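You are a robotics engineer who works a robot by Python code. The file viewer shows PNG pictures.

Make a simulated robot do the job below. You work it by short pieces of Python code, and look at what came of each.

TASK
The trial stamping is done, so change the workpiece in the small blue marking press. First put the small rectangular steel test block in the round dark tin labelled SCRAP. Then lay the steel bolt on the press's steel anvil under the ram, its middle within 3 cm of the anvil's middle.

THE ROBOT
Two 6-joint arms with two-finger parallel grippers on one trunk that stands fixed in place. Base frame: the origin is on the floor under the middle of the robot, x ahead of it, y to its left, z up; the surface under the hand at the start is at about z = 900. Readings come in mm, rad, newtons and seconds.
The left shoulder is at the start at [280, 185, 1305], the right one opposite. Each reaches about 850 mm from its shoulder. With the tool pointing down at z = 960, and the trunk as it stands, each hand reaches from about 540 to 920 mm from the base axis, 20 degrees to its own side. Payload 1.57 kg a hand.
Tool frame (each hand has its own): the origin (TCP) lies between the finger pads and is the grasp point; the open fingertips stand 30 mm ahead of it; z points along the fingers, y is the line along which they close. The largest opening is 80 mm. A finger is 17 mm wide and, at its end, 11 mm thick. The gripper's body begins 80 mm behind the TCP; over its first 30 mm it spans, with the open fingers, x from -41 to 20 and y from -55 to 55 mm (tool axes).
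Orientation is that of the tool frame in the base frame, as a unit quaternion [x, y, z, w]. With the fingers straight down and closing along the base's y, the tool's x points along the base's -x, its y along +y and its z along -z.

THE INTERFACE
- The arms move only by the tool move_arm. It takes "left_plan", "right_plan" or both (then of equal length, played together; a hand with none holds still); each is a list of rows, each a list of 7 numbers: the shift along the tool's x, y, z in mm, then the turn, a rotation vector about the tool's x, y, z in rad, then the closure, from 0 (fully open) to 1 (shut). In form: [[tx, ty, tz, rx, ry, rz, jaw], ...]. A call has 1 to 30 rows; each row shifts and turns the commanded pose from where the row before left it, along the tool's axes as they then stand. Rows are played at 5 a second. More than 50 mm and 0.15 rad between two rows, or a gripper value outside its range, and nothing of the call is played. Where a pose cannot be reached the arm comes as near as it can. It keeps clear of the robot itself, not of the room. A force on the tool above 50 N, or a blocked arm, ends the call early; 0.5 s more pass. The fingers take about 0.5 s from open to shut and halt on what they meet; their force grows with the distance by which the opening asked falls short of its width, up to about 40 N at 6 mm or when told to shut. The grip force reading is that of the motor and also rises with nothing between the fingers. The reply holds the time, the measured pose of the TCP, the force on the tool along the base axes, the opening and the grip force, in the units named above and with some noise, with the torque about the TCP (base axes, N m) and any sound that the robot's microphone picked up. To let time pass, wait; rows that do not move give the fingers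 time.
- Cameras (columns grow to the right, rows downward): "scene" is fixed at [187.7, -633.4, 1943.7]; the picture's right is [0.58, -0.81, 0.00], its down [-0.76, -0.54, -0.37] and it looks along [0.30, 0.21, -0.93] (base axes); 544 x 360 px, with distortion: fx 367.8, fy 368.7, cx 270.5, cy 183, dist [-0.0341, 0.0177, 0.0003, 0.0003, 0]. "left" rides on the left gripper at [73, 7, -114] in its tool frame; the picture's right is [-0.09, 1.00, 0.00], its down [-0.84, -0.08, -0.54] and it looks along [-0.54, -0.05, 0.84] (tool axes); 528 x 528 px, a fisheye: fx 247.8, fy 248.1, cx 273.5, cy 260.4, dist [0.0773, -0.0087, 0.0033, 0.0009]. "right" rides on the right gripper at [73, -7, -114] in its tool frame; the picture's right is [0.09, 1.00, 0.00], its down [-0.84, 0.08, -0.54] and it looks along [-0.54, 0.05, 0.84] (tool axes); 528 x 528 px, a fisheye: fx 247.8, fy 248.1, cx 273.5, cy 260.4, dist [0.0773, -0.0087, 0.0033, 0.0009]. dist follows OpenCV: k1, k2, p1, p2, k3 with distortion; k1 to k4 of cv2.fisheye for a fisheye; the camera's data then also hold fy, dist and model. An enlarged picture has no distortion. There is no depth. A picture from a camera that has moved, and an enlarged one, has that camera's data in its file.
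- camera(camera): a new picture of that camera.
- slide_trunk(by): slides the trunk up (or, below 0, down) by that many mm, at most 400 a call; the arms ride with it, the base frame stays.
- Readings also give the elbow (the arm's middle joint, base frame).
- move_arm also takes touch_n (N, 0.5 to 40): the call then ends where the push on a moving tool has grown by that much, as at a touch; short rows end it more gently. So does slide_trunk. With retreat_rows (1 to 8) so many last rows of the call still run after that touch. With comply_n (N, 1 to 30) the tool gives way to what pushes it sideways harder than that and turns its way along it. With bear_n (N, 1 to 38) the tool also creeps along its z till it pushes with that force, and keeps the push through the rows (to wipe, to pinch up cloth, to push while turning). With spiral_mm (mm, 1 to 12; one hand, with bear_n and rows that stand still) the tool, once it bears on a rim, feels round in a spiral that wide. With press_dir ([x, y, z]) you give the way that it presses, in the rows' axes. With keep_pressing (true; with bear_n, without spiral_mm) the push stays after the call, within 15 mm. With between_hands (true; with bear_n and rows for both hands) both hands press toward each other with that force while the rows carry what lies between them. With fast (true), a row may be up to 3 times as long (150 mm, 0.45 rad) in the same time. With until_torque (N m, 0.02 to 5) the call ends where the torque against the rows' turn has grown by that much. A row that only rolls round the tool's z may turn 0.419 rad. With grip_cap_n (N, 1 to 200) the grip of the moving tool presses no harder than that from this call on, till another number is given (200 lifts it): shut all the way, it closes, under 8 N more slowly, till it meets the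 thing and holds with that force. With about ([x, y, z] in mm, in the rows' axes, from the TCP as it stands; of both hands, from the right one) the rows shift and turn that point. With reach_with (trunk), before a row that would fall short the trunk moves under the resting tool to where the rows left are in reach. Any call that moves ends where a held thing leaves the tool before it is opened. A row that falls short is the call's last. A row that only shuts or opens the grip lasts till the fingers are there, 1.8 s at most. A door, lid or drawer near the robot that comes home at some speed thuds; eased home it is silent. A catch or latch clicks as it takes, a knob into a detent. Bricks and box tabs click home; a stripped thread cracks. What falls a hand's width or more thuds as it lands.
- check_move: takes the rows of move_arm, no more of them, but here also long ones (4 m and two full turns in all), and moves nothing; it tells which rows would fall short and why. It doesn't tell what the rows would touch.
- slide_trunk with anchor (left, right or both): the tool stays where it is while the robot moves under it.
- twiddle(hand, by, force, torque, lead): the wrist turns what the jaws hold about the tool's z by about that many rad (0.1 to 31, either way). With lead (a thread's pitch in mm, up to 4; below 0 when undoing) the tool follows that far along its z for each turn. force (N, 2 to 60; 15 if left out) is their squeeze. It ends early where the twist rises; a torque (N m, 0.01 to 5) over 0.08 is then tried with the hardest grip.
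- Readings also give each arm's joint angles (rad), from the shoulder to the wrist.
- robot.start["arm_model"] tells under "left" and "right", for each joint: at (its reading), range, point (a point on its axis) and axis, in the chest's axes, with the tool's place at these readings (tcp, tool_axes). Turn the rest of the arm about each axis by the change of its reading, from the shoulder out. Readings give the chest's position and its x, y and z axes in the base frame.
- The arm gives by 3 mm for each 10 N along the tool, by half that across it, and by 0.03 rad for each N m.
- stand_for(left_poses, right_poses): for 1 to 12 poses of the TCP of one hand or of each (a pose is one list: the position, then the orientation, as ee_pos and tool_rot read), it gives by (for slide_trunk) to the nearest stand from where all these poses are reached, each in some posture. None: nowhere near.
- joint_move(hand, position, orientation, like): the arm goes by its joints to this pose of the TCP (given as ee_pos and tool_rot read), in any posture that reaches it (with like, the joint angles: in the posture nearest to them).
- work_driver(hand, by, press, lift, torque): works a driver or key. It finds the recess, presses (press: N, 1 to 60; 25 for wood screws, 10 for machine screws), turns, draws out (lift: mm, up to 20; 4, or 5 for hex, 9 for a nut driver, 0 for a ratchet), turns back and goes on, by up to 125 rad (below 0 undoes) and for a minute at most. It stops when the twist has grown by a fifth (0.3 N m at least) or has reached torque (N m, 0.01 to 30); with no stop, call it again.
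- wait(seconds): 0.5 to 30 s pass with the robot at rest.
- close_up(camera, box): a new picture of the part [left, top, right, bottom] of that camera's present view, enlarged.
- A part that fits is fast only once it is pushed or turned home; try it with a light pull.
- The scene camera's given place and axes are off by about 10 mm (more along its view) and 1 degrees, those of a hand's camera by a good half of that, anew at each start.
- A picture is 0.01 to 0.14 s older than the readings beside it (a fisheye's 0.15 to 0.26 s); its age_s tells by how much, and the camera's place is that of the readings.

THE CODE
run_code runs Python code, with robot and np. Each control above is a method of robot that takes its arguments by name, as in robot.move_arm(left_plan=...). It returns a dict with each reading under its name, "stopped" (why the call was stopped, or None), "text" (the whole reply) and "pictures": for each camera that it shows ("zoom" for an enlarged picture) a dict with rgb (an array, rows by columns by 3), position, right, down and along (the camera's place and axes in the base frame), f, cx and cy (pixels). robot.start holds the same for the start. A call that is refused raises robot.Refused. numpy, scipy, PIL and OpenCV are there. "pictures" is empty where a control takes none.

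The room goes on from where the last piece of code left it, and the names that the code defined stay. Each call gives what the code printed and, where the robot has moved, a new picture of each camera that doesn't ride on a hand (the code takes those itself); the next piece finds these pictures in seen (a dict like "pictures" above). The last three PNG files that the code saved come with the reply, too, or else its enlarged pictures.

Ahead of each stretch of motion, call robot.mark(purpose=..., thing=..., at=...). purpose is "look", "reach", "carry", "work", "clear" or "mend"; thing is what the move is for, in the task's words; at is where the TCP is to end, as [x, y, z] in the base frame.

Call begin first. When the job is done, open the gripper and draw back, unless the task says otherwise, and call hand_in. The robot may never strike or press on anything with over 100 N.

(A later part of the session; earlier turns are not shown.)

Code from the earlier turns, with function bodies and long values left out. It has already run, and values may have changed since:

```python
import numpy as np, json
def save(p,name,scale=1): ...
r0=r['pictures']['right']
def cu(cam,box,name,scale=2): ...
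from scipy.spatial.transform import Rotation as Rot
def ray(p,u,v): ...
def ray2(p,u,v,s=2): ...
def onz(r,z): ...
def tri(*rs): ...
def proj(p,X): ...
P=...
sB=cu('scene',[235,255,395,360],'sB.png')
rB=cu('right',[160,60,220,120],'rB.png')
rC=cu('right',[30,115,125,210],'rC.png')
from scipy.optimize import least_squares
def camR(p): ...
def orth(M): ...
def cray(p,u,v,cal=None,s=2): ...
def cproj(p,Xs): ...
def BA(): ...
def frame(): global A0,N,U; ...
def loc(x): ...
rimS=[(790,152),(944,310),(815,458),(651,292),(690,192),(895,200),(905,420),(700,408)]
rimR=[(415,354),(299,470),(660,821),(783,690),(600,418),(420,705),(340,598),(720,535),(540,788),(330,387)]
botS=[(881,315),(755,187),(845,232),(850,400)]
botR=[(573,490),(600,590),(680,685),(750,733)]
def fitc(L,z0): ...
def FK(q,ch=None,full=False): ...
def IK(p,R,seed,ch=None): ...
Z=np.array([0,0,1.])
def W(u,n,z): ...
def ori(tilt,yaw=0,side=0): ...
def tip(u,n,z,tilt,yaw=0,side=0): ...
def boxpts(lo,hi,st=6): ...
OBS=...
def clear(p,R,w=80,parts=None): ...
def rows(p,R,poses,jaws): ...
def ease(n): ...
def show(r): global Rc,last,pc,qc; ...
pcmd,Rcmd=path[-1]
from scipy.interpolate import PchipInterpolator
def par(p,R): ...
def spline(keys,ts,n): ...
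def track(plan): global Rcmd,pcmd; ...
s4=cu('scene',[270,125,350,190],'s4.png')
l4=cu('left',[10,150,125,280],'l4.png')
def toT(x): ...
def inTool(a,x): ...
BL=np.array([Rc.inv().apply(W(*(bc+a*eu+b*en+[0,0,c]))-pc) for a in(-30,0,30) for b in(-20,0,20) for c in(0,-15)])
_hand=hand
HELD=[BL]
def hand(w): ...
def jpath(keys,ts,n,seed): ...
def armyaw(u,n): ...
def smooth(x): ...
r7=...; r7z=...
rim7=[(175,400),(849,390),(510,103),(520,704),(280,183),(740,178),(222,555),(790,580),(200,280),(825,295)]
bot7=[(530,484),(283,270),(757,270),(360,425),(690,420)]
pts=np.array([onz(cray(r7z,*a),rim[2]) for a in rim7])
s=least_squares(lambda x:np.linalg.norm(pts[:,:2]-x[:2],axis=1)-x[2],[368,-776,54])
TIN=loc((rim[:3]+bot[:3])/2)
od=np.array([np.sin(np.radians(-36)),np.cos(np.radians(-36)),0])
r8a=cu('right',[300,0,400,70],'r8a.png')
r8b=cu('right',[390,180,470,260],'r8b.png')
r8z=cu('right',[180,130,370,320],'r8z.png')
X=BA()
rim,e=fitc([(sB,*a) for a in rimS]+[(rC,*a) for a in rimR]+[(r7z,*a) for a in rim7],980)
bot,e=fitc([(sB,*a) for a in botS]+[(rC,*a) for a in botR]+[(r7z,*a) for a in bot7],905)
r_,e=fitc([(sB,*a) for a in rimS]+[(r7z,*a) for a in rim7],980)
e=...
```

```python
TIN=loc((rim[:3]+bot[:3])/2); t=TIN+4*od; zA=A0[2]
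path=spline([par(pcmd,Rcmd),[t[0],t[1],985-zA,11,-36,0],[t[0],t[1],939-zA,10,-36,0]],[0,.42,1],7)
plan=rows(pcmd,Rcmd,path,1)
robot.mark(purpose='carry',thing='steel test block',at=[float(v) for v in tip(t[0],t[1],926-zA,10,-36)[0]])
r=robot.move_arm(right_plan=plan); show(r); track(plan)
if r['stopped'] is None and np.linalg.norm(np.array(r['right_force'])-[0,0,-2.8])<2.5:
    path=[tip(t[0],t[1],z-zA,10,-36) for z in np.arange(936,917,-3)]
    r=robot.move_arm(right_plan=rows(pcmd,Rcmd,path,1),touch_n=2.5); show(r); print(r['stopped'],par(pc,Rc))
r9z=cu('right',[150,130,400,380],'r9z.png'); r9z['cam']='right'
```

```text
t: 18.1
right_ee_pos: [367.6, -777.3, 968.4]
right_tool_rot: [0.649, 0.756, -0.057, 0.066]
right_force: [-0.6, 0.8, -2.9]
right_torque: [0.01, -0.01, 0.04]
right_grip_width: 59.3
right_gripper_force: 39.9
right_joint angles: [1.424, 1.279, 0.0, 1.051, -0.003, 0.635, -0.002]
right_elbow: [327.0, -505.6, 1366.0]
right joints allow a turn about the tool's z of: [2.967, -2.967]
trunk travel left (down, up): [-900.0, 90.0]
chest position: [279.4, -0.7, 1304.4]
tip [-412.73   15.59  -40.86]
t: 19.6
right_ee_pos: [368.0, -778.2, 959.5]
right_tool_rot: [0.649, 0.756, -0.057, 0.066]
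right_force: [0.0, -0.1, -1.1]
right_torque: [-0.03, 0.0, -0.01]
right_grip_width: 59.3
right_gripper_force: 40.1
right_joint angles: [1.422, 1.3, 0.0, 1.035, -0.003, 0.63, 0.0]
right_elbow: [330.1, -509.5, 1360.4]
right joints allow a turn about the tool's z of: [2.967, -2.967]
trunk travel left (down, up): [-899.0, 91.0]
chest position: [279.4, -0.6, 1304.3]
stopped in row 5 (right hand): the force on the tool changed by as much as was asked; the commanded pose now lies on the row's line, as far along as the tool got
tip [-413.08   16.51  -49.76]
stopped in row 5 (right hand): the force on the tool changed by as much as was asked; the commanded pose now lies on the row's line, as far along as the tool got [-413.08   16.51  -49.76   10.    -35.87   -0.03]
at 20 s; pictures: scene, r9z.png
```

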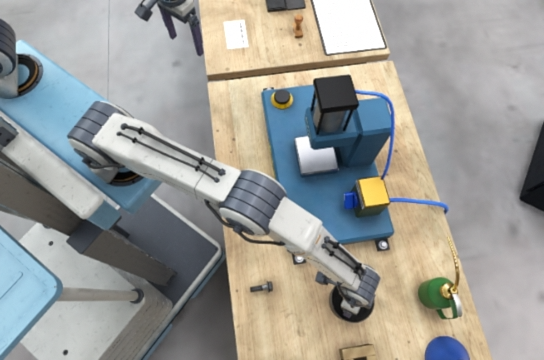

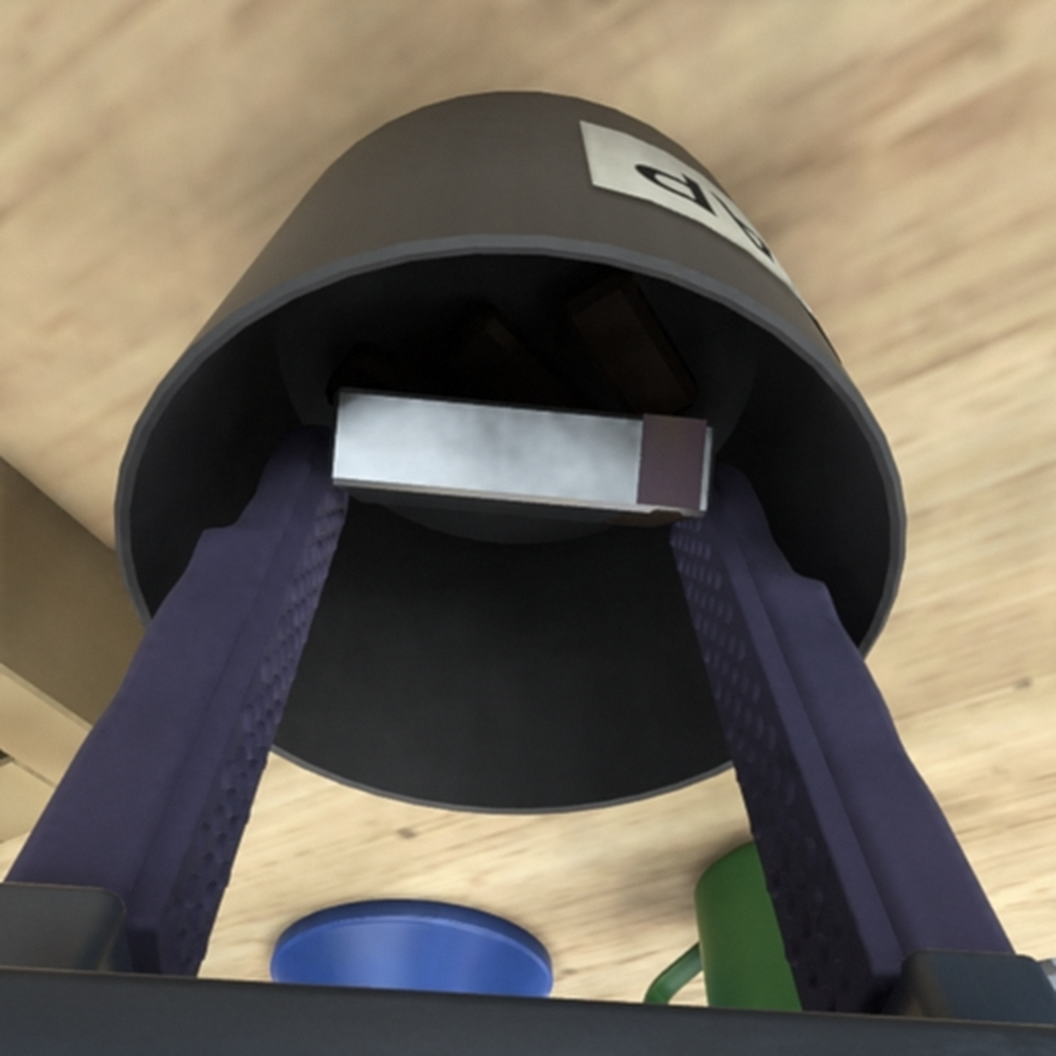

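```python
pcmd,Rcmd=pc.copy(),ori(10,-36)
R4=Rot.from_quat([0.254,0.847,-0.134,0.448]); p4=np.array([636.2,-497.7,1007.2])
for L in [[(s4,518,198),(l4,247,676)],[(s4,415,197),(l4,55,603)]]:
    x,e=tri(*[cray(*a) for a in L]); print(R4.inv().apply(x-p4),e)
zb_=X['boltFl'][2]; ztip=X['boltTip'][2]
for nm,a,z in [('fl1',(rB,358,563),zb_),('fl2',(rB,561,807),zb_),('t1',(rB,673,336),ztip),('t2',(rB,764,464),ztip),('s1',(rB,490,545),910),('s2',(rB,584,662),910),('h1',(rB,334,665),915),('h2',(rB,472,832),915)]:
    print(nm,loc(onz(cray(*a),z)))
HELD.clear()
OBS['table']=([-900,-290,-120],[300,330,-80.5]); OBS['tin']=([TIN[0]-56,TIN[1]-56,-80],[TIN[0]+56,TIN[1]+56,-11])
for th,yw,sdv in [(30,0,0),(32,0,0),(33,0,0),(34,0,-4),(34,0,4),(35,-2,-4)]:
    p,R=tip(-341.2,-210,-74,th,yw,sdv); print(th,yw,sdv,IK(p,R,[1.9,1.1,0,2.1,-1,-.6,0]))
def headclear(nt,z,th):
    p,R=tip(0,nt,z,th); H=_hand(16); Q=(R.apply(np.vstack([H['body'],H['back']]))+p-A0)@np.stack([U,N,Z],1)
    E=np.vstack([np.linspace([-41,200],[-41,127.5],80),np.linspace([-41,127.5],[-33,119.5],10),np.linspace([-33,119.5],[20,119.5],50)])
    ins=np.any((Q[:,1]>-41)&(Q[:,2]>119.5)&(Q[:,1]+Q[:,2]>86.5))
    return round(float(np.linalg.norm(Q[:,None,1:]-E[None],axis=2).min())*(-1 if ins else 1),1)
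for th in (32,34,36,38,40): print(th,[(nt,headclear(nt,6.5+(th-32)*.52,th)) for nt in(-22,-18,-14,-10,-6,-2)])
```

```text
[-40.63  13.81 -77.81] [0.1, 0.1]
[ -44.88   10.28 -117.76] [0.9, 0.9]
fl1 [-357.7  -192.08  -66.99]
fl2 [-324.54 -192.02  -66.99]
t1 [-348.69 -240.53  -74.62]
t2 [-333.   -239.99  -74.62]
s1 [-348.85 -206.43  -69.72]
s2 [-333.33 -206.35  -69.72]
h1 [-352.54 -181.39  -64.72]
h2 [-329.82 -180.92  -64.72]
30 0 0 (array([ 1.92,  1.11,  0.  ,  2.14, -0.98, -0.57, -0.17]), 0.0)
32 0 0 (array([ 1.95,  1.12,  0.  ,  2.14, -1.  , -0.62, -0.19]), 0.0)
33 0 0 (array([ 1.96,  1.13,  0.  ,  2.14, -1.  , -0.64, -0.2 ]), 0.0)
34 0 -4 (array([ 1.95,  1.14,  0.  ,  2.18, -0.86, -0.7 , -0.37]), 0.0)
34 0 4 (array([ 1.98,  1.14,  0.  ,  2.09, -1.18, -0.63, -0.02]), 0.0)
35 -2 -4 (array([ 1.95,  1.15,  0.  ,  2.2 , -0.82, -0.74, -0.38]), 0.0)
32 [(-22, 7.2), (-18, 3.5), (-14, 0.3), (-10, -0.9), (-6, -0.2), (-2, -0.2)]
34 [(-22, 10.1), (-18, 7.1), (-14, 3.7), (-10, 0.5), (-6, -0.7), (-2, -0.2)]
36 [(-22, 13.5), (-18, 10.1), (-14, 7.1), (-10, 3.9), (-6, 0.6), (-2, -0.3)]
38 [(-22, 17.2), (-18, 13.5), (-14, 10.1), (-10, 7.1), (-6, 4.0), (-2, 0.8)]
40 [(-22, 21.0), (-18, 17.2), (-14, 13.5), (-10, 10.1), (-6, 7.2), (-2, 4.2)]
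at 20 s; pictures: none, as the robot has not moved
```

```python
GB=[-341.1,-215,-73.3,31,-1.5,-3]
pG,RG=tip(*GB); dG=RG.apply([0,0,1]); print(IK(pG,RG,[1.9,1.1,0,2.1,-1,-.6,0]))
PB=[-341.1,-214,-36,30,-1.5,-3]
k0=par(pcmd,Rcmd)
up=[k0[0]-3*od[0],k0[1]-3*od[1],0,10,-36,0]
keys=[k0,up,[-400,-15,32,10,-37,0],[-372,-110,30,14,-27,-4],[-348,-190,-2,25,-8,-4],PB]
sd=[qc,qc,qc,[1.6,.8,0,1.8,-.3,.2,0],[1.85,.9,0,2.2,-.8,-.4,0],[1.9,1,0,2.2,-1,-.6,0]]
q_up,_=IK(*tip(*up),qc); q_2,_=IK(*tip(*keys[2]),qc); q_pb,_=IK(*tip(*PB),sd[-1]); q_0,_=IK(pcmd,Rcmd,qc)
print(q_0,q_up,q_2,q_pb)
qm=(q_2+q_pb)/2; qm[1]-=0.17
f=PchipInterpolator([0,.17,.31,.66,1],np.array([q_0,q_up,q_2,qm,q_pb]),axis=0)
Q=[f(s) for s in ease(19)]; path=[FK(q) for q in Q]
for (p,R),q in zip(path,Q): print(par(p,R),q,clear(p,R,67)[:2])
jaws=[.1625]*3+[.1625]*6+list(np.linspace(.2,.52,8))+[.52]*5
plan=rows(pcmd,Rcmd,[(pcmd,Rcmd)]*3+path,jaws); print(np.abs(np.array(plan)).max(0))
print(robot.check_move(right_plan=plan+rows(*path[-1],[(pG,RG)],.52))['text'])
```

```text
(array([ 1.93,  1.11,  0.  ,  2.19, -0.83, -0.64, -0.33]), 0.0)
[ 1.42  1.3   0.    1.04  0.    0.63 -0.  ] [ 1.42  1.17  0.    1.13  0.    0.67 -0.  ] [ 1.44  1.02  0.    1.35 -0.    0.6   0.  ] [ 1.91  0.98  0.    2.26 -0.88 -0.58 -0.25]
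[-413.73   17.39  -40.65    9.92  -36.      0.  ] [ 1.42  1.28  0.    1.04  0.    0.64 -0.  ] [('fing-tin', -30.7), ('fing-table', 38.4)]
[-413.71   17.36  -29.74    9.85  -36.      0.  ] [ 1.42  1.26  0.    1.06  0.    0.66 -0.  ] [('fing-tin', -20.2), ('fing-table', 49.3)]
[-412.9    16.25  -17.1     9.83  -36.      0.  ] [ 1.42  1.22  0.    1.08  0.    0.66 -0.  ] [('fing-tin', -7.6), ('fing-table', 61.9)]
[-411.53   14.37   -2.34    9.96  -36.      0.  ] [ 1.42  1.18  0.    1.12  0.    0.67 -0.  ] [('fing-tin', 7.2), ('fing-table', 76.7)]
[-408.6     8.3    14.21   10.1   -36.18    0.01] [ 1.42  1.12  0.    1.19  0.    0.66 -0.  ] [('fing-tin', 23.7), ('fing-table', 93.2)]
[-402.92   -6.13   27.83   10.03  -36.69    0.01] [ 1.43  1.05  0.    1.29 -0.    0.62  0.  ] [('fing-tin', 37.3), ('fing-table', 106.8)]
[-400.45  -21.85   34.45   10.3   -37.06   -0.23] [ 1.44  1.    0.    1.39 -0.01  0.58  0.  ] [('fing-tin', 43.7), ('fing-table', 113.2)]
[-415.48  -38.78   42.68   12.73  -35.94   -2.17] [ 1.47  0.95  0.    1.48 -0.05  0.49 -0.01] [('fing-tin', 50.1), ('fing-table', 119.6)]
[-441.96  -57.43   53.     16.59  -33.36   -5.56] [ 1.52  0.9   0.    1.56 -0.14  0.38 -0.04] [('fing-tin', 57.3), ('fing-table', 126.8)]
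[-469.02  -77.03   62.27   20.54  -29.74   -9.57] [ 1.57  0.86  0.    1.64 -0.24  0.25 -0.07] [('fing-tin', 65.8), ('fing-table', 132.4)]
[-487.21  -96.85   65.83   23.47  -25.56  -13.12] [ 1.63  0.84  0.    1.72 -0.35  0.12 -0.1 ] [('fing-tin', 75.2), ('fing-table', 132.9)]
[-490.56 -116.86   59.07   24.78  -21.45  -15.07] [ 1.68  0.83  0.    1.81 -0.44  0.   -0.13] [('fing-tin', 79.9), ('fing-table', 124.6)]
[-482.03 -136.49   44.77   25.13  -17.55  -15.43] [ 1.72  0.84  0.    1.89 -0.52 -0.1  -0.15] [('fing-tin', 86.9), ('fing-table', 110.0)]
[-466.42 -154.6    28.18   25.41  -13.74  -14.76] [ 1.76  0.85  0.    1.96 -0.6  -0.2  -0.17] [('fing-table', 93.8), ('fing-tin', 98.7)]
[-444.92 -170.91   11.01   25.85  -10.24  -13.18] [ 1.8   0.87  0.    2.04 -0.67 -0.3  -0.19] [('fing-table', 77.8), ('fing-tin', 113.5)]
[-419.28 -185.18   -5.03   26.58   -7.22  -10.91] [ 1.83  0.9   0.    2.1  -0.73 -0.39 -0.21] [('fing-table', 63.3), ('fing-base', 128.8)]
[-391.75 -197.19  -18.61   27.59   -4.77   -8.24] [ 1.86  0.93  0.    2.16 -0.79 -0.46 -0.23] [('fing-table', 51.6), ('fing-base', 108.9)]
[-364.85 -206.8   -28.96   28.79   -2.87   -5.5 ] [ 1.89  0.95  0.    2.22 -0.84 -0.53 -0.24] [('fing-table', 43.2), ('fing-base', 95.4)]
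[-341.1 -214.   -36.    30.    -1.5   -3. ] [ 1.91  0.98  0.    2.26 -0.88 -0.58 -0.25] [('fing-table', 37.9), ('fing-base', 89.1)]
[26.31 32.84 17.44  0.06  0.08  0.09  0.52]
every row is in reach
at 20 s; pictures: scene
```

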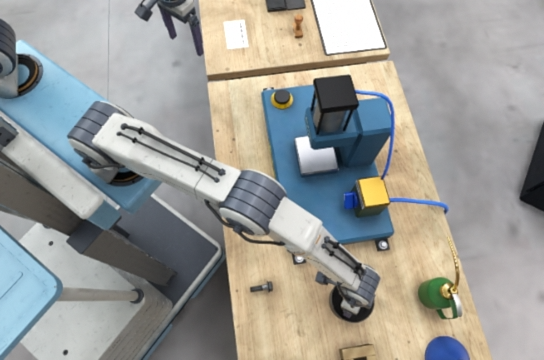

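```python
OBS['pole']=([-580,-175,-80],[-540,-133,900]); OBS['woodbox']=([-620,-30,-80],[-515,75,0])
def solve3(t,w,seed):
    def mk(x): return np.array([x[0],x[1],0,x[2],*w])
    def f(x): p,R=FK(mk(x)); return p+R.apply([0,0,30])-W(*t)
    return mk(least_squares(f,np.array(seed)[[0,1,3]]).x)
ft=PchipInterpolator([0,.2,.33,.6,.86,1],np.array([k0[:3],up[:3],[-405,-6,24],[-372,-112,22],[-346,-196,-10],PB[:3]],float),axis=0)
fw=PchipInterpolator([0,.2,.33,.6,.86,1],np.array([q_0[4:],q_up[4:],[0,.62,0],[-.15,.02,-.03],[-.7,-.46,-.19],q_pb[4:]]),axis=0)
Q=[];q=q_0
for s in ease(18): q=solve3(ft(s),fw(s),q); Q.append(q)
path=[FK(q) for q in Q]
for (p,R),q in zip(path,Q): print(par(p,R),q,clear(p,R,67)[:2])
jaws=[.1625]*6+list(np.linspace(.2,.52,8))+[.52]*4
plan=rows(pcmd,Rcmd,path,jaws); print(np.abs(np.array(plan)).max(0))
print(robot.check_move(right_plan=plan+rows(*path[-1],[(pG,RG)],.52))['text'])
```

```text
[-413.03   16.44  -40.69    9.81  -36.      0.  ] [ 1.42  1.28  0.    1.05  0.    0.64 -0.  ] [('fing-tin', -31.1), ('fing-table', 38.4)]
[-412.82   16.18  -29.87    9.71  -36.      0.  ] [ 1.42  1.25  0.    1.06  0.    0.65 -0.  ] [('fing-tin', -20.3), ('fing-table', 49.2)]
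[-412.39   15.62  -17.94    9.74  -36.      0.  ] [ 1.42  1.22  0.    1.09  0.    0.66 -0.  ] [('fing-tin', -8.4), ('fing-woodbox', 59.8)]
[-411.7    14.66   -5.54    9.9   -36.      0.  ] [ 1.42  1.19  0.    1.11  0.    0.67 -0.  ] [('fing-tin', 4.0), ('fing-woodbox', 62.5)]
[-410.42   11.71    7.76   10.1   -36.08    0.  ] [ 1.42  1.15  0.    1.16  0.    0.66 -0.  ] [('fing-tin', 17.3), ('fing-woodbox', 64.5)]
[-407.18    1.1    21.35   10.17  -36.49    0.01] [ 1.43  1.09  0.    1.24  0.    0.64 -0.  ] [('fing-tin', 30.8), ('fing-woodbox', 71.0)]
[-402.4   -14.32   23.97   10.12  -36.84   -0.12] [ 1.44  1.04  0.    1.34 -0.    0.59 -0.  ] [('fing-tin', 33.4), ('fing-woodbox', 76.6)]
[-394.62  -39.26   23.7    11.64  -36.19   -0.98] [ 1.45  0.97  0.    1.51 -0.03  0.46 -0.  ] [('fing-tin', 32.2), ('fing-woodbox', 88.7)]
[-385.04  -70.03   23.18   14.47  -34.59   -2.16] [ 1.47  0.89  0.    1.72 -0.07  0.27 -0.01] [('fing-tin', 32.9), ('fing-base', 99.1)]
[-375.63 -100.3    22.41   17.5   -32.47   -3.15] [ 1.5   0.83  0.    1.91 -0.12  0.09 -0.02] [('fing-tin', 44.3), ('fing-base', 89.6)]
[-367.74 -125.66   20.51   19.64  -29.16   -4.07] [ 1.53  0.8   0.    2.05 -0.2  -0.06 -0.04] [('fing-tin', 65.9), ('fing-base', 80.7)]
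[-360.   -150.32   14.02   21.16  -22.17   -5.27] [ 1.59  0.79  0.    2.16 -0.34 -0.2  -0.08] [('fing-base', 70.8), ('fing-table', 87.4)]
[-353.17 -172.19    4.88   22.73  -14.74   -5.55] [ 1.66  0.81  0.    2.23 -0.5  -0.32 -0.13] [('fing-base', 69.7), ('fing-table', 77.8)]
[-348.08 -188.85   -4.64   24.63   -9.19   -5.06] [ 1.74  0.84  0.    2.27 -0.64 -0.42 -0.17] [('fing-table', 68.4), ('fing-base', 72.5)]
[-345.05 -199.38  -13.09   26.45   -6.08   -4.39] [ 1.81  0.88  0.    2.28 -0.73 -0.48 -0.2 ] [('fing-table', 60.2), ('fing-base', 77.6)]
[-343.   -206.66  -21.5    27.98   -4.11   -3.74] [ 1.86  0.92  0.    2.28 -0.8  -0.53 -0.22] [('fing-table', 52.1), ('fing-base', 82.3)]
[-341.71 -211.43  -29.4    29.18   -2.65   -3.26] [ 1.89  0.95  0.    2.27 -0.84 -0.56 -0.24] [('fing-table', 44.4), ('fing-base', 86.3)]
[-341.1 -214.   -36.    30.    -1.5   -3. ] [ 1.91  0.98  0.    2.26 -0.88 -0.58 -0.25] [('fing-table', 37.9), ('fing-base', 89.1)]
[31.46 10.2  15.22  0.05  0.05  0.12  0.52]
every row is in reach
at 20 s; pictures: scene
```

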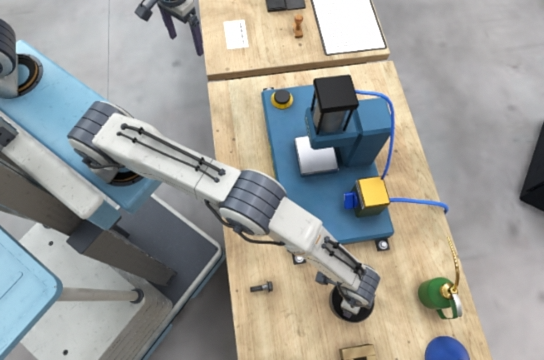

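```python
robot.mark(purpose='clear',thing='steel test block',at=[float(v) for v in pcmd])
show(robot.move_arm(right_plan=[[0,0,0,0,0,0,.1625]]))
r10=cu('right',[150,130,400,380],'r10.png')
```

```text
t: 20.7
right_ee_pos: [367.8, -778.0, 959.5]
right_tool_rot: [0.649, 0.756, -0.058, 0.066]
right_force: [-0.3, -1.3, 0.0]
right_mean force: [-0.19, 0.07, -0.21]
right_torque: [-0.01, -0.03, 0.0]
right_grip_width: 67.6
right_gripper_force: 0.0
right_joint angles: [1.422, 1.3, 0.0, 1.038, -0.003, 0.628, 0.0]
right_elbow: [330.1, -509.5, 1360.4]
right joints allow a turn about the tool's z of: [2.967, -2.967]
trunk travel left (down, up): [-899.0, 91.0]
chest position: [279.4, -0.6, 1304.4]
tip [-413.14   16.23  -49.75]
at 21 s; pictures: scene, r10.png
```

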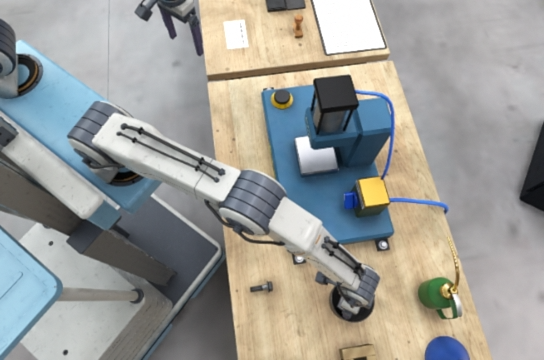

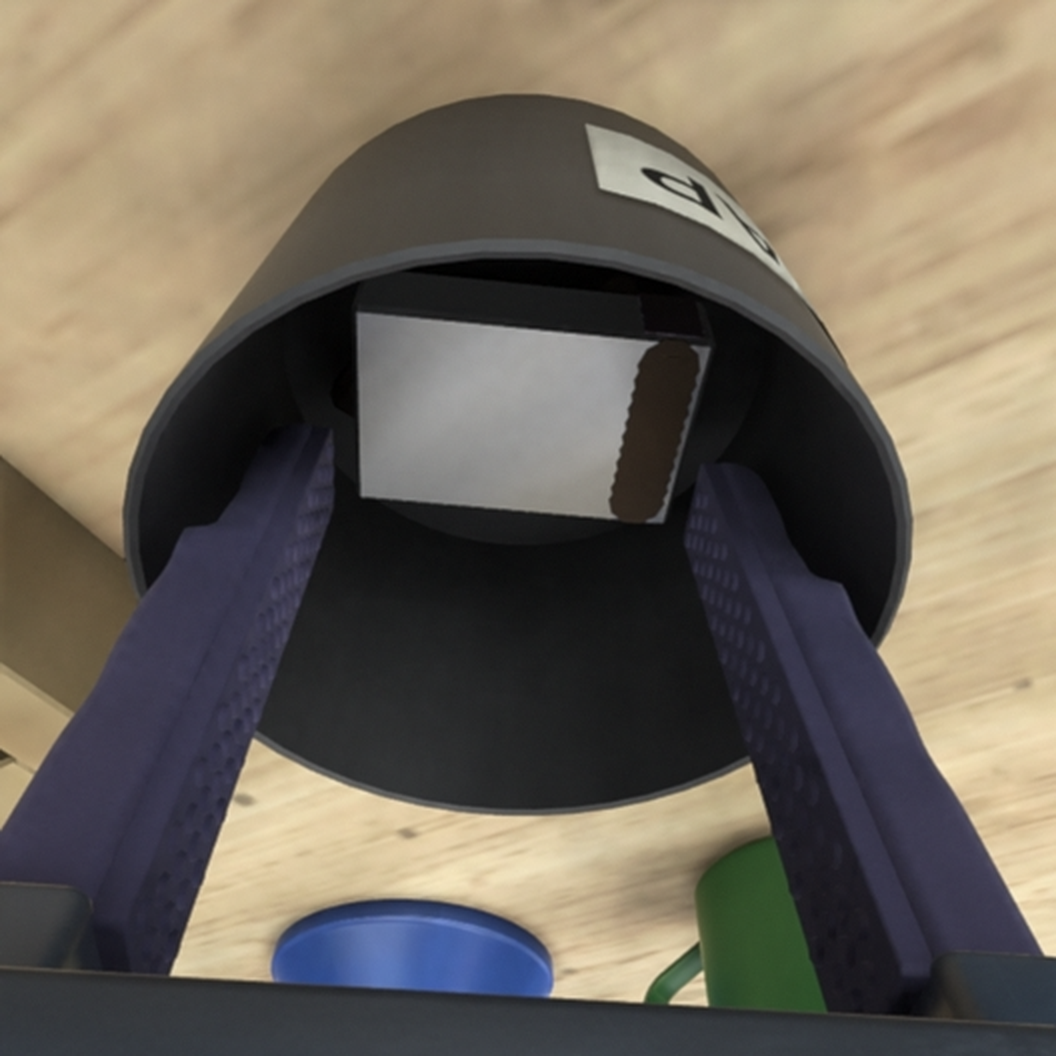

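```python
jaws=[.1625]+list(np.linspace(.24,.5,8))+[.5]*9
plan=rows(pcmd,Rcmd,path,jaws)
robot.mark(purpose='reach',thing='steel bolt',at=[float(v) for v in pG])
show(robot.move_arm(right_plan=plan)); track(plan); print(par(pc,Rc),par(pcmd,Rcmd))
r11=cu('right',[180,110,370,300],'r11.png'); r11['cam']='right'
s11=cu('scene',[215,235,395,355],'s11.png'); s11['cam']='scene'
print(cproj(r11,X['boltTip'])*2+.5,cproj(r11,X['boltFl'])*2+.5,cproj(r11,X['kE'])*2+.5)
```

```text
t: 24.7
right_ee_pos: [248.6, -557.1, 970.5]
right_tool_rot: [0.38, 0.888, -0.126, 0.227]
right_force: [0.9, -0.1, 0.2]
right_torque: [0.01, 0.06, 0.02]
right_grip_width: 39.6
right_gripper_force: 0.0
right_joint angles: [1.913, 0.979, 0.0, 2.257, -0.881, -0.581, -0.246]
right_elbow: [183.8, -464.6, 1457.8]
right joints allow a turn about the tool's z of: [3.142, -2.618]
trunk travel left (down, up): [-899.0, 91.0]
chest position: [279.4, -0.5, 1304.4]
tip [-340.47 -213.69  -35.17]
[-340.47 -213.69  -35.17   29.96   -1.69   -2.94] [-341.1 -214.   -36.    30.    -1.5   -3. ]
[[554.05 397.23]] [[522.82 663.65]] [[620.76  83.2 ]]
at 25 s; pictures: scene, r11.png, s11.png
```

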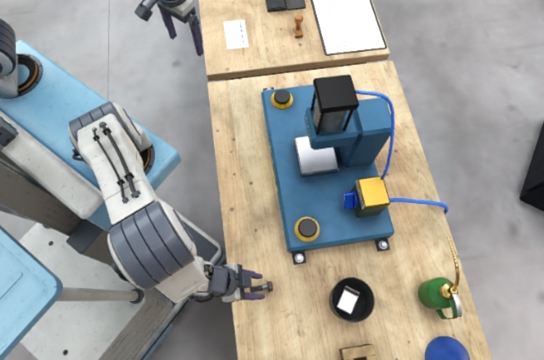

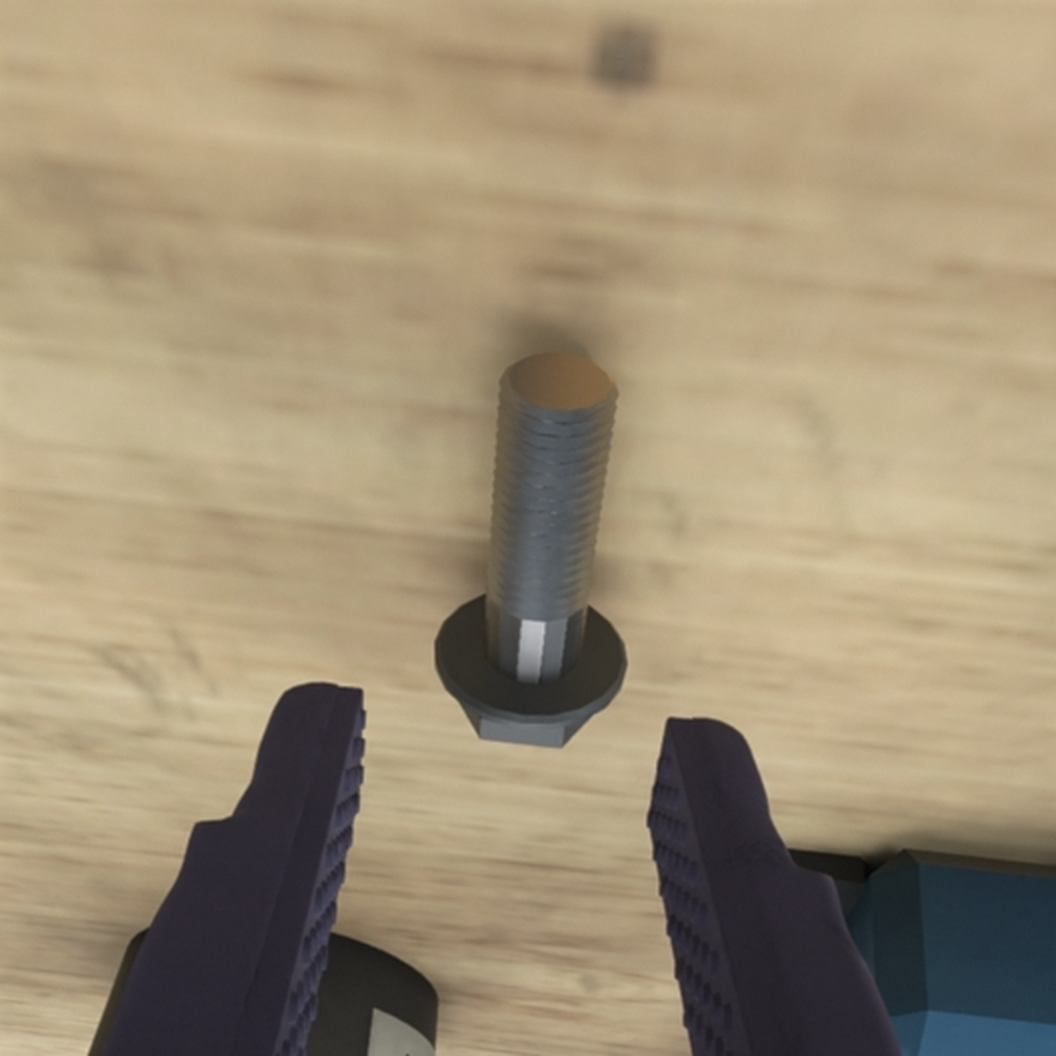

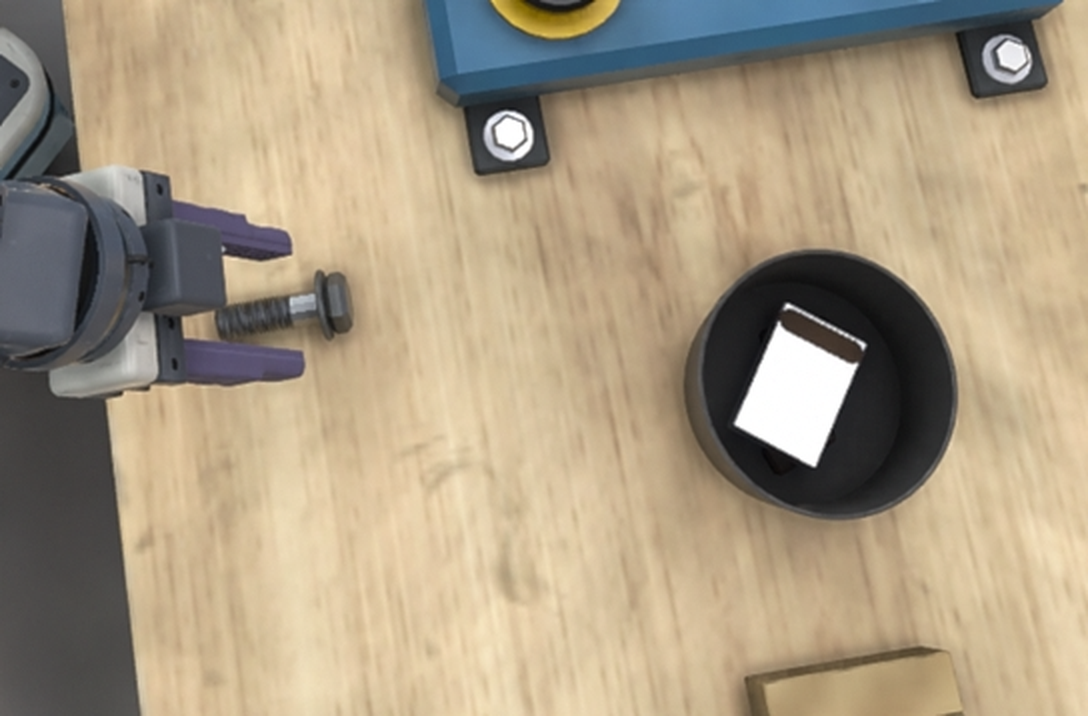

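```python
P['kE'].append((r11,624,54)); P['boltTip'].append((r11,559,381)); P['boltFl'].append((r11,531,657))
X=BA(); frame()
for k in ['kA','kE','hbFR','aFL','aFR','aBR','boltTip','boltFl','headFRbot','ramFR']: print(k,X[k],loc(X[k]),tri(*[cray(*a) for a in P[k]])[1])
print(par(pc,Rc),par(pcmd,Rcmd))
for k in('boltTip','boltFl'): print(k,toT(X[k]))
```

```text
scene [ -2.77   1.94   9.4   -9.86  17.08 -10.18]
left [  3.21  -0.42  -1.9  -17.01   0.66   3.87]
right [ 0.38 -3.77 -2.22  2.23  3.24 -2.26]
cost 32.145142896753995
anvil [ 651.35 -481.66  978.7 ] 44.61917271682556
kA [ 390.23 -368.03  895.52] [-106.05 -264.28  -83.18] [0.4, 0.3, 0.1]
kE [ 215.15 -521.17  895.28] [-338.24 -278.26  -83.42] [0.5, 0.3, 0.4]
hbFR [ 386.6  -609.88  918.19] [-278.51  -94.69  -60.52] [0.2, 0.3, 0.5]
aFL [ 655.31 -405.59  978.73] [ 56.25 -51.37   0.02] [0.9, 0.3, 0.4, 0.6]
aFR [ 574.96 -484.58  978.49] [-56.42 -51.57  -0.22] [0.1, 0.1, 0.2, 0.2]
aBR [ 647.15 -557.98  978.86] [-56.6   51.38   0.15] [0.2, 0.1, 0.5, 0.5]
boltTip [ 239.1  -550.25  901.87] [-341.61 -240.73  -76.83] [0.3, 0.3, 0.1]
boltFl [ 273.43 -584.94  910.95] [-341.54 -191.93  -67.76] [0.4, 0.5, 0.5]
headFRbot [ 592.43 -482.37 1106.41] [-42.44 -40.88 127.7 ] [0.7, 0.7]
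ramFR [ 634.08 -492.97 1059.99] [-20.23  -4.07  81.29] [0.4, 0.1, 0.5]
[-341.45 -214.25  -34.16   29.96   -1.69   -2.94] [-342.08 -214.56  -34.99   30.     -1.5    -3.  ]
boltTip [44.23  1.22 53.74]
boltFl [-2.59  2.3  70.19]
at 25 s; pictures: none, as the robot has not moved
```

```python
zA=A0[2]
GB=[-341.6,-214,903.5-zA,31,-1.0,-3]
path=spline([par(pcmd,Rcmd),GB],[0,1],8)
plan=rows(pcmd,Rcmd,path,np.linspace(.5,.6,8)); ck=robot.check_move(right_plan=plan)['text']; print(ck)
if 'every row' in ck:
    robot.mark(purpose='reach',thing='steel bolt',at=[float(v) for v in path[-1][0]])
    r=robot.move_arm(right_plan=plan,touch_n=3); show(r)
    if r['stopped'] is None: track(plan)
    else: pcmd,Rcmd=pc.copy(),Rc
    print(par(pc,Rc),par(pcmd,Rcmd))
    r12=cu('right',[200,160,350,310],'r12.png'); r12['cam']='right'
    s12=cu('scene',[225,262,300,312],'s12.png'); s12['cam']='scene'
    print(cproj(r12,X['boltTip'])*2+.5,cproj(r12,X['boltFl'])*2+.5)
```

```text
every row is in reach
t: 27.3
right_ee_pos: [248.1, -557.3, 931.9]
right_tool_rot: [0.374, 0.888, -0.128, 0.235]
right_force: [-0.4, -0.7, 0.7]
right_torque: [0.06, -0.01, 0.01]
right_grip_width: 33.5
right_gripper_force: 0.0
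right_joint angles: [1.925, 1.115, 0.0, 2.183, -0.838, -0.637, -0.326]
right_elbow: [171.7, -476.8, 1417.2]
right joints allow a turn about the tool's z of: [3.316, -2.618]
trunk travel left (down, up): [-900.0, 90.0]
chest position: [279.4, -0.5, 1304.3]
stopped in row 8 (right hand): the force on the tool changed by as much as was asked; the commanded pose now lies on the row's line, as far along as the tool got
tip [-341.79 -214.01  -72.51]
[-341.79 -214.01  -72.51   30.92   -1.07   -2.95] [-341.79 -214.01  -72.51   30.92   -1.07   -2.95]
[[547.51 383.15]] [[505.55 727.03]]
at 27 s; pictures: scene, r12.png, s12.png
```

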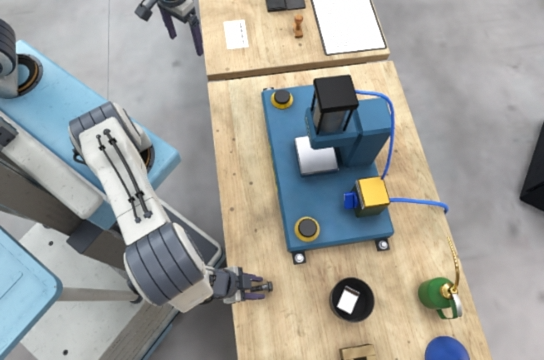

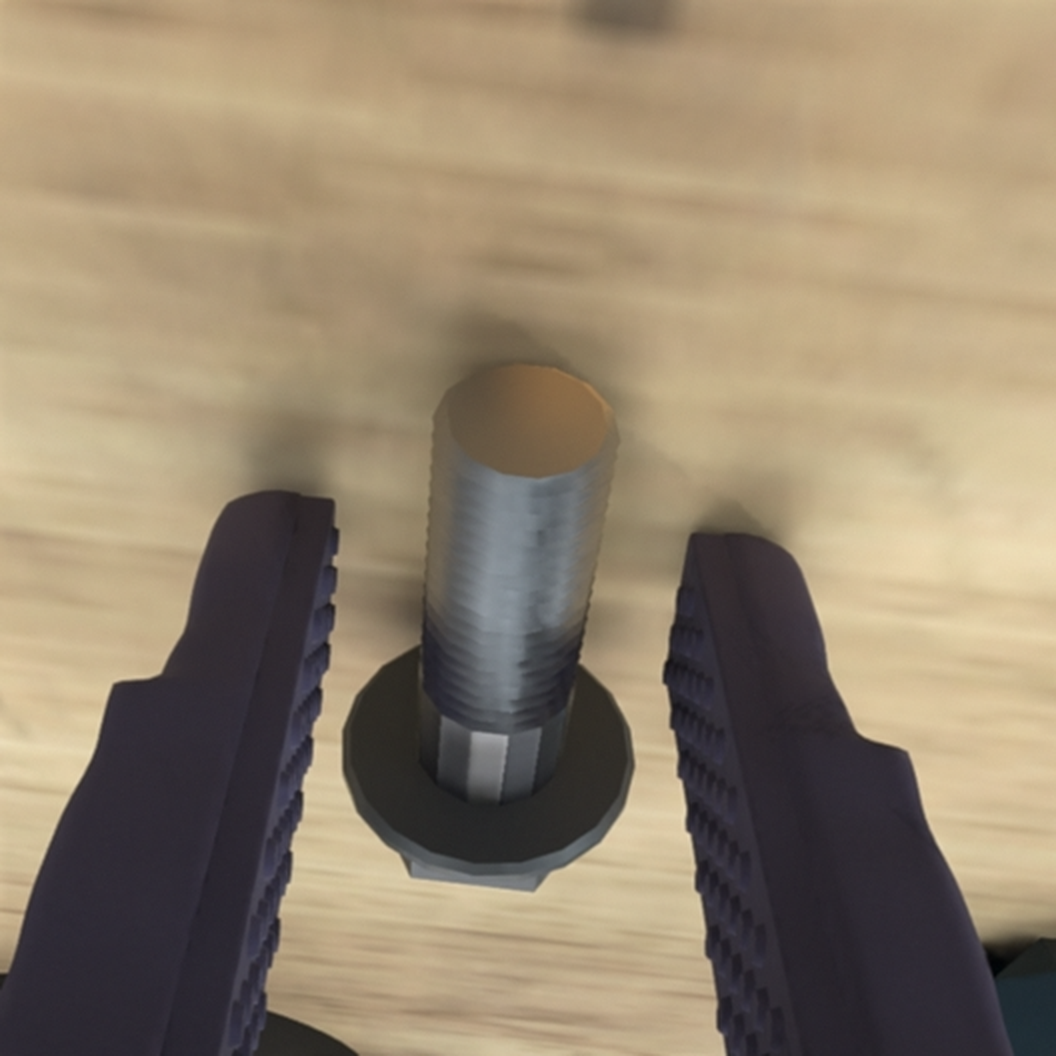

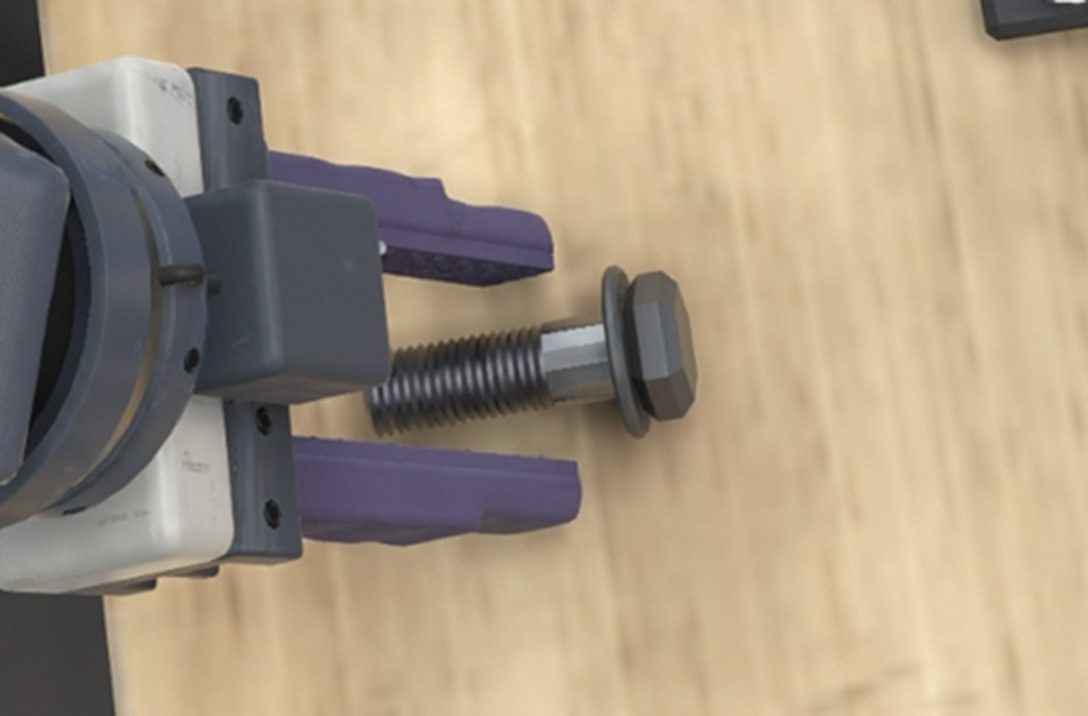

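```python
plan=rows(pcmd,Rcmd,[(pcmd+[0,0,.6],Rcmd)]*4,[.7,.82,1,1])
show(robot.move_arm(right_plan=plan)); track(plan)
r13=cu('right',[200,160,350,310],'r13.png'); r13['cam']='right'
s13=cu('scene',[225,262,300,312],'s13.png'); s13['cam']='scene'
for k in('kE','boltTip','boltFl'): P[k].pop()
P['boltTip'].append((r12,529,420)); P['boltFl'].append((r12,488,754))
X=BA(); frame()
for k in ['kA','kE','hbFR','aFL','aFR','aBR','boltTip','boltFl','headFRbot','ramFR']: print(k,X[k],loc(X[k]),tri(*[cray(*a) for a in P[k]])[1])
print(par(pc,Rc),par(pcmd,Rcmd))
for k in('boltTip','boltFl'): print(k,toT(X[k]))
```

```text
t: 28.9
right_ee_pos: [248.3, -557.6, 931.9]
right_tool_rot: [0.374, 0.888, -0.127, 0.234]
right_force: [0.1, -0.4, 1.1]
right_mean force: [-0.05, -0.25, -0.17]
right_torque: [0.04, 0.04, 0.03]
right_grip_width: 14.8
right_gripper_force: 36.5
right_joint angles: [1.922, 1.114, 0.0, 2.183, -0.836, -0.635, -0.326]
right_elbow: [174.4, -475.9, 1416.8]
right joints allow a turn about the tool's z of: [3.316, -2.618]
trunk travel left (down, up): [-900.0, 90.0]
chest position: [279.4, -0.5, 1304.4]
tip [-341.82 -213.72  -72.55]
scene [  0.47   0.33   9.31 -11.42  11.8  -14.75]
left [  3.32  -0.86  -3.78 -10.25   3.46  -0.56]
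right [ 0.23 -2.54 -4.41  6.29  7.35 -6.91]
cost 28.87887222041838
anvil [ 649.43 -479.32  980.11] 44.99774421923754
kA [ 387.77 -367.54  898.74] [-105.99 -264.06  -81.37] [0.3, 0.3, 0.2]
kE [ 214.52 -521.64  898.74] [-337.46 -277.59  -81.37] [0.1, 0.1]
hbFR [ 385.54 -608.53  921.52] [-277.97  -95.22  -58.59] [0.1, 0.3, 0.5]
aFL [ 652.95 -403.42  980.13] [ 56.16 -51.19   0.02] [0.8, 0.3, 0.4, 0.4]
aFR [ 573.41 -482.79  979.98] [-56.21 -51.3   -0.13] [0.1, 0.2, 0.1, 0.1]
aBR [ 645.71 -555.51  980.22] [-56.5   51.24   0.11] [0.2, 0.3, 0.6, 0.4]
boltTip [ 238.08 -550.25  906.69] [-341.03 -240.7   -73.43] [0.2, 0.2, 0.2]
boltFl [ 272.27 -584.9   915.3 ] [-341.35 -192.02  -64.81] [0.5, 0.5, 0.2]
headFRbot [ 590.96 -480.53 1108.16] [-42.2  -40.49 128.04] [0.7, 0.7]
ramFR [ 632.94 -490.89 1061.07] [-19.84  -3.48  80.96] [0.5, 0.1, 0.5]
[-340.7  -212.97  -73.96   30.77   -1.05   -2.9 ] [-340.66 -213.26  -73.32   30.92   -1.07   -2.95]
boltTip [23.57 -1.07 15.41]
boltFl [-22.67  -0.57  32.88]
at 29 s; pictures: scene, r13.png, s13.png
```

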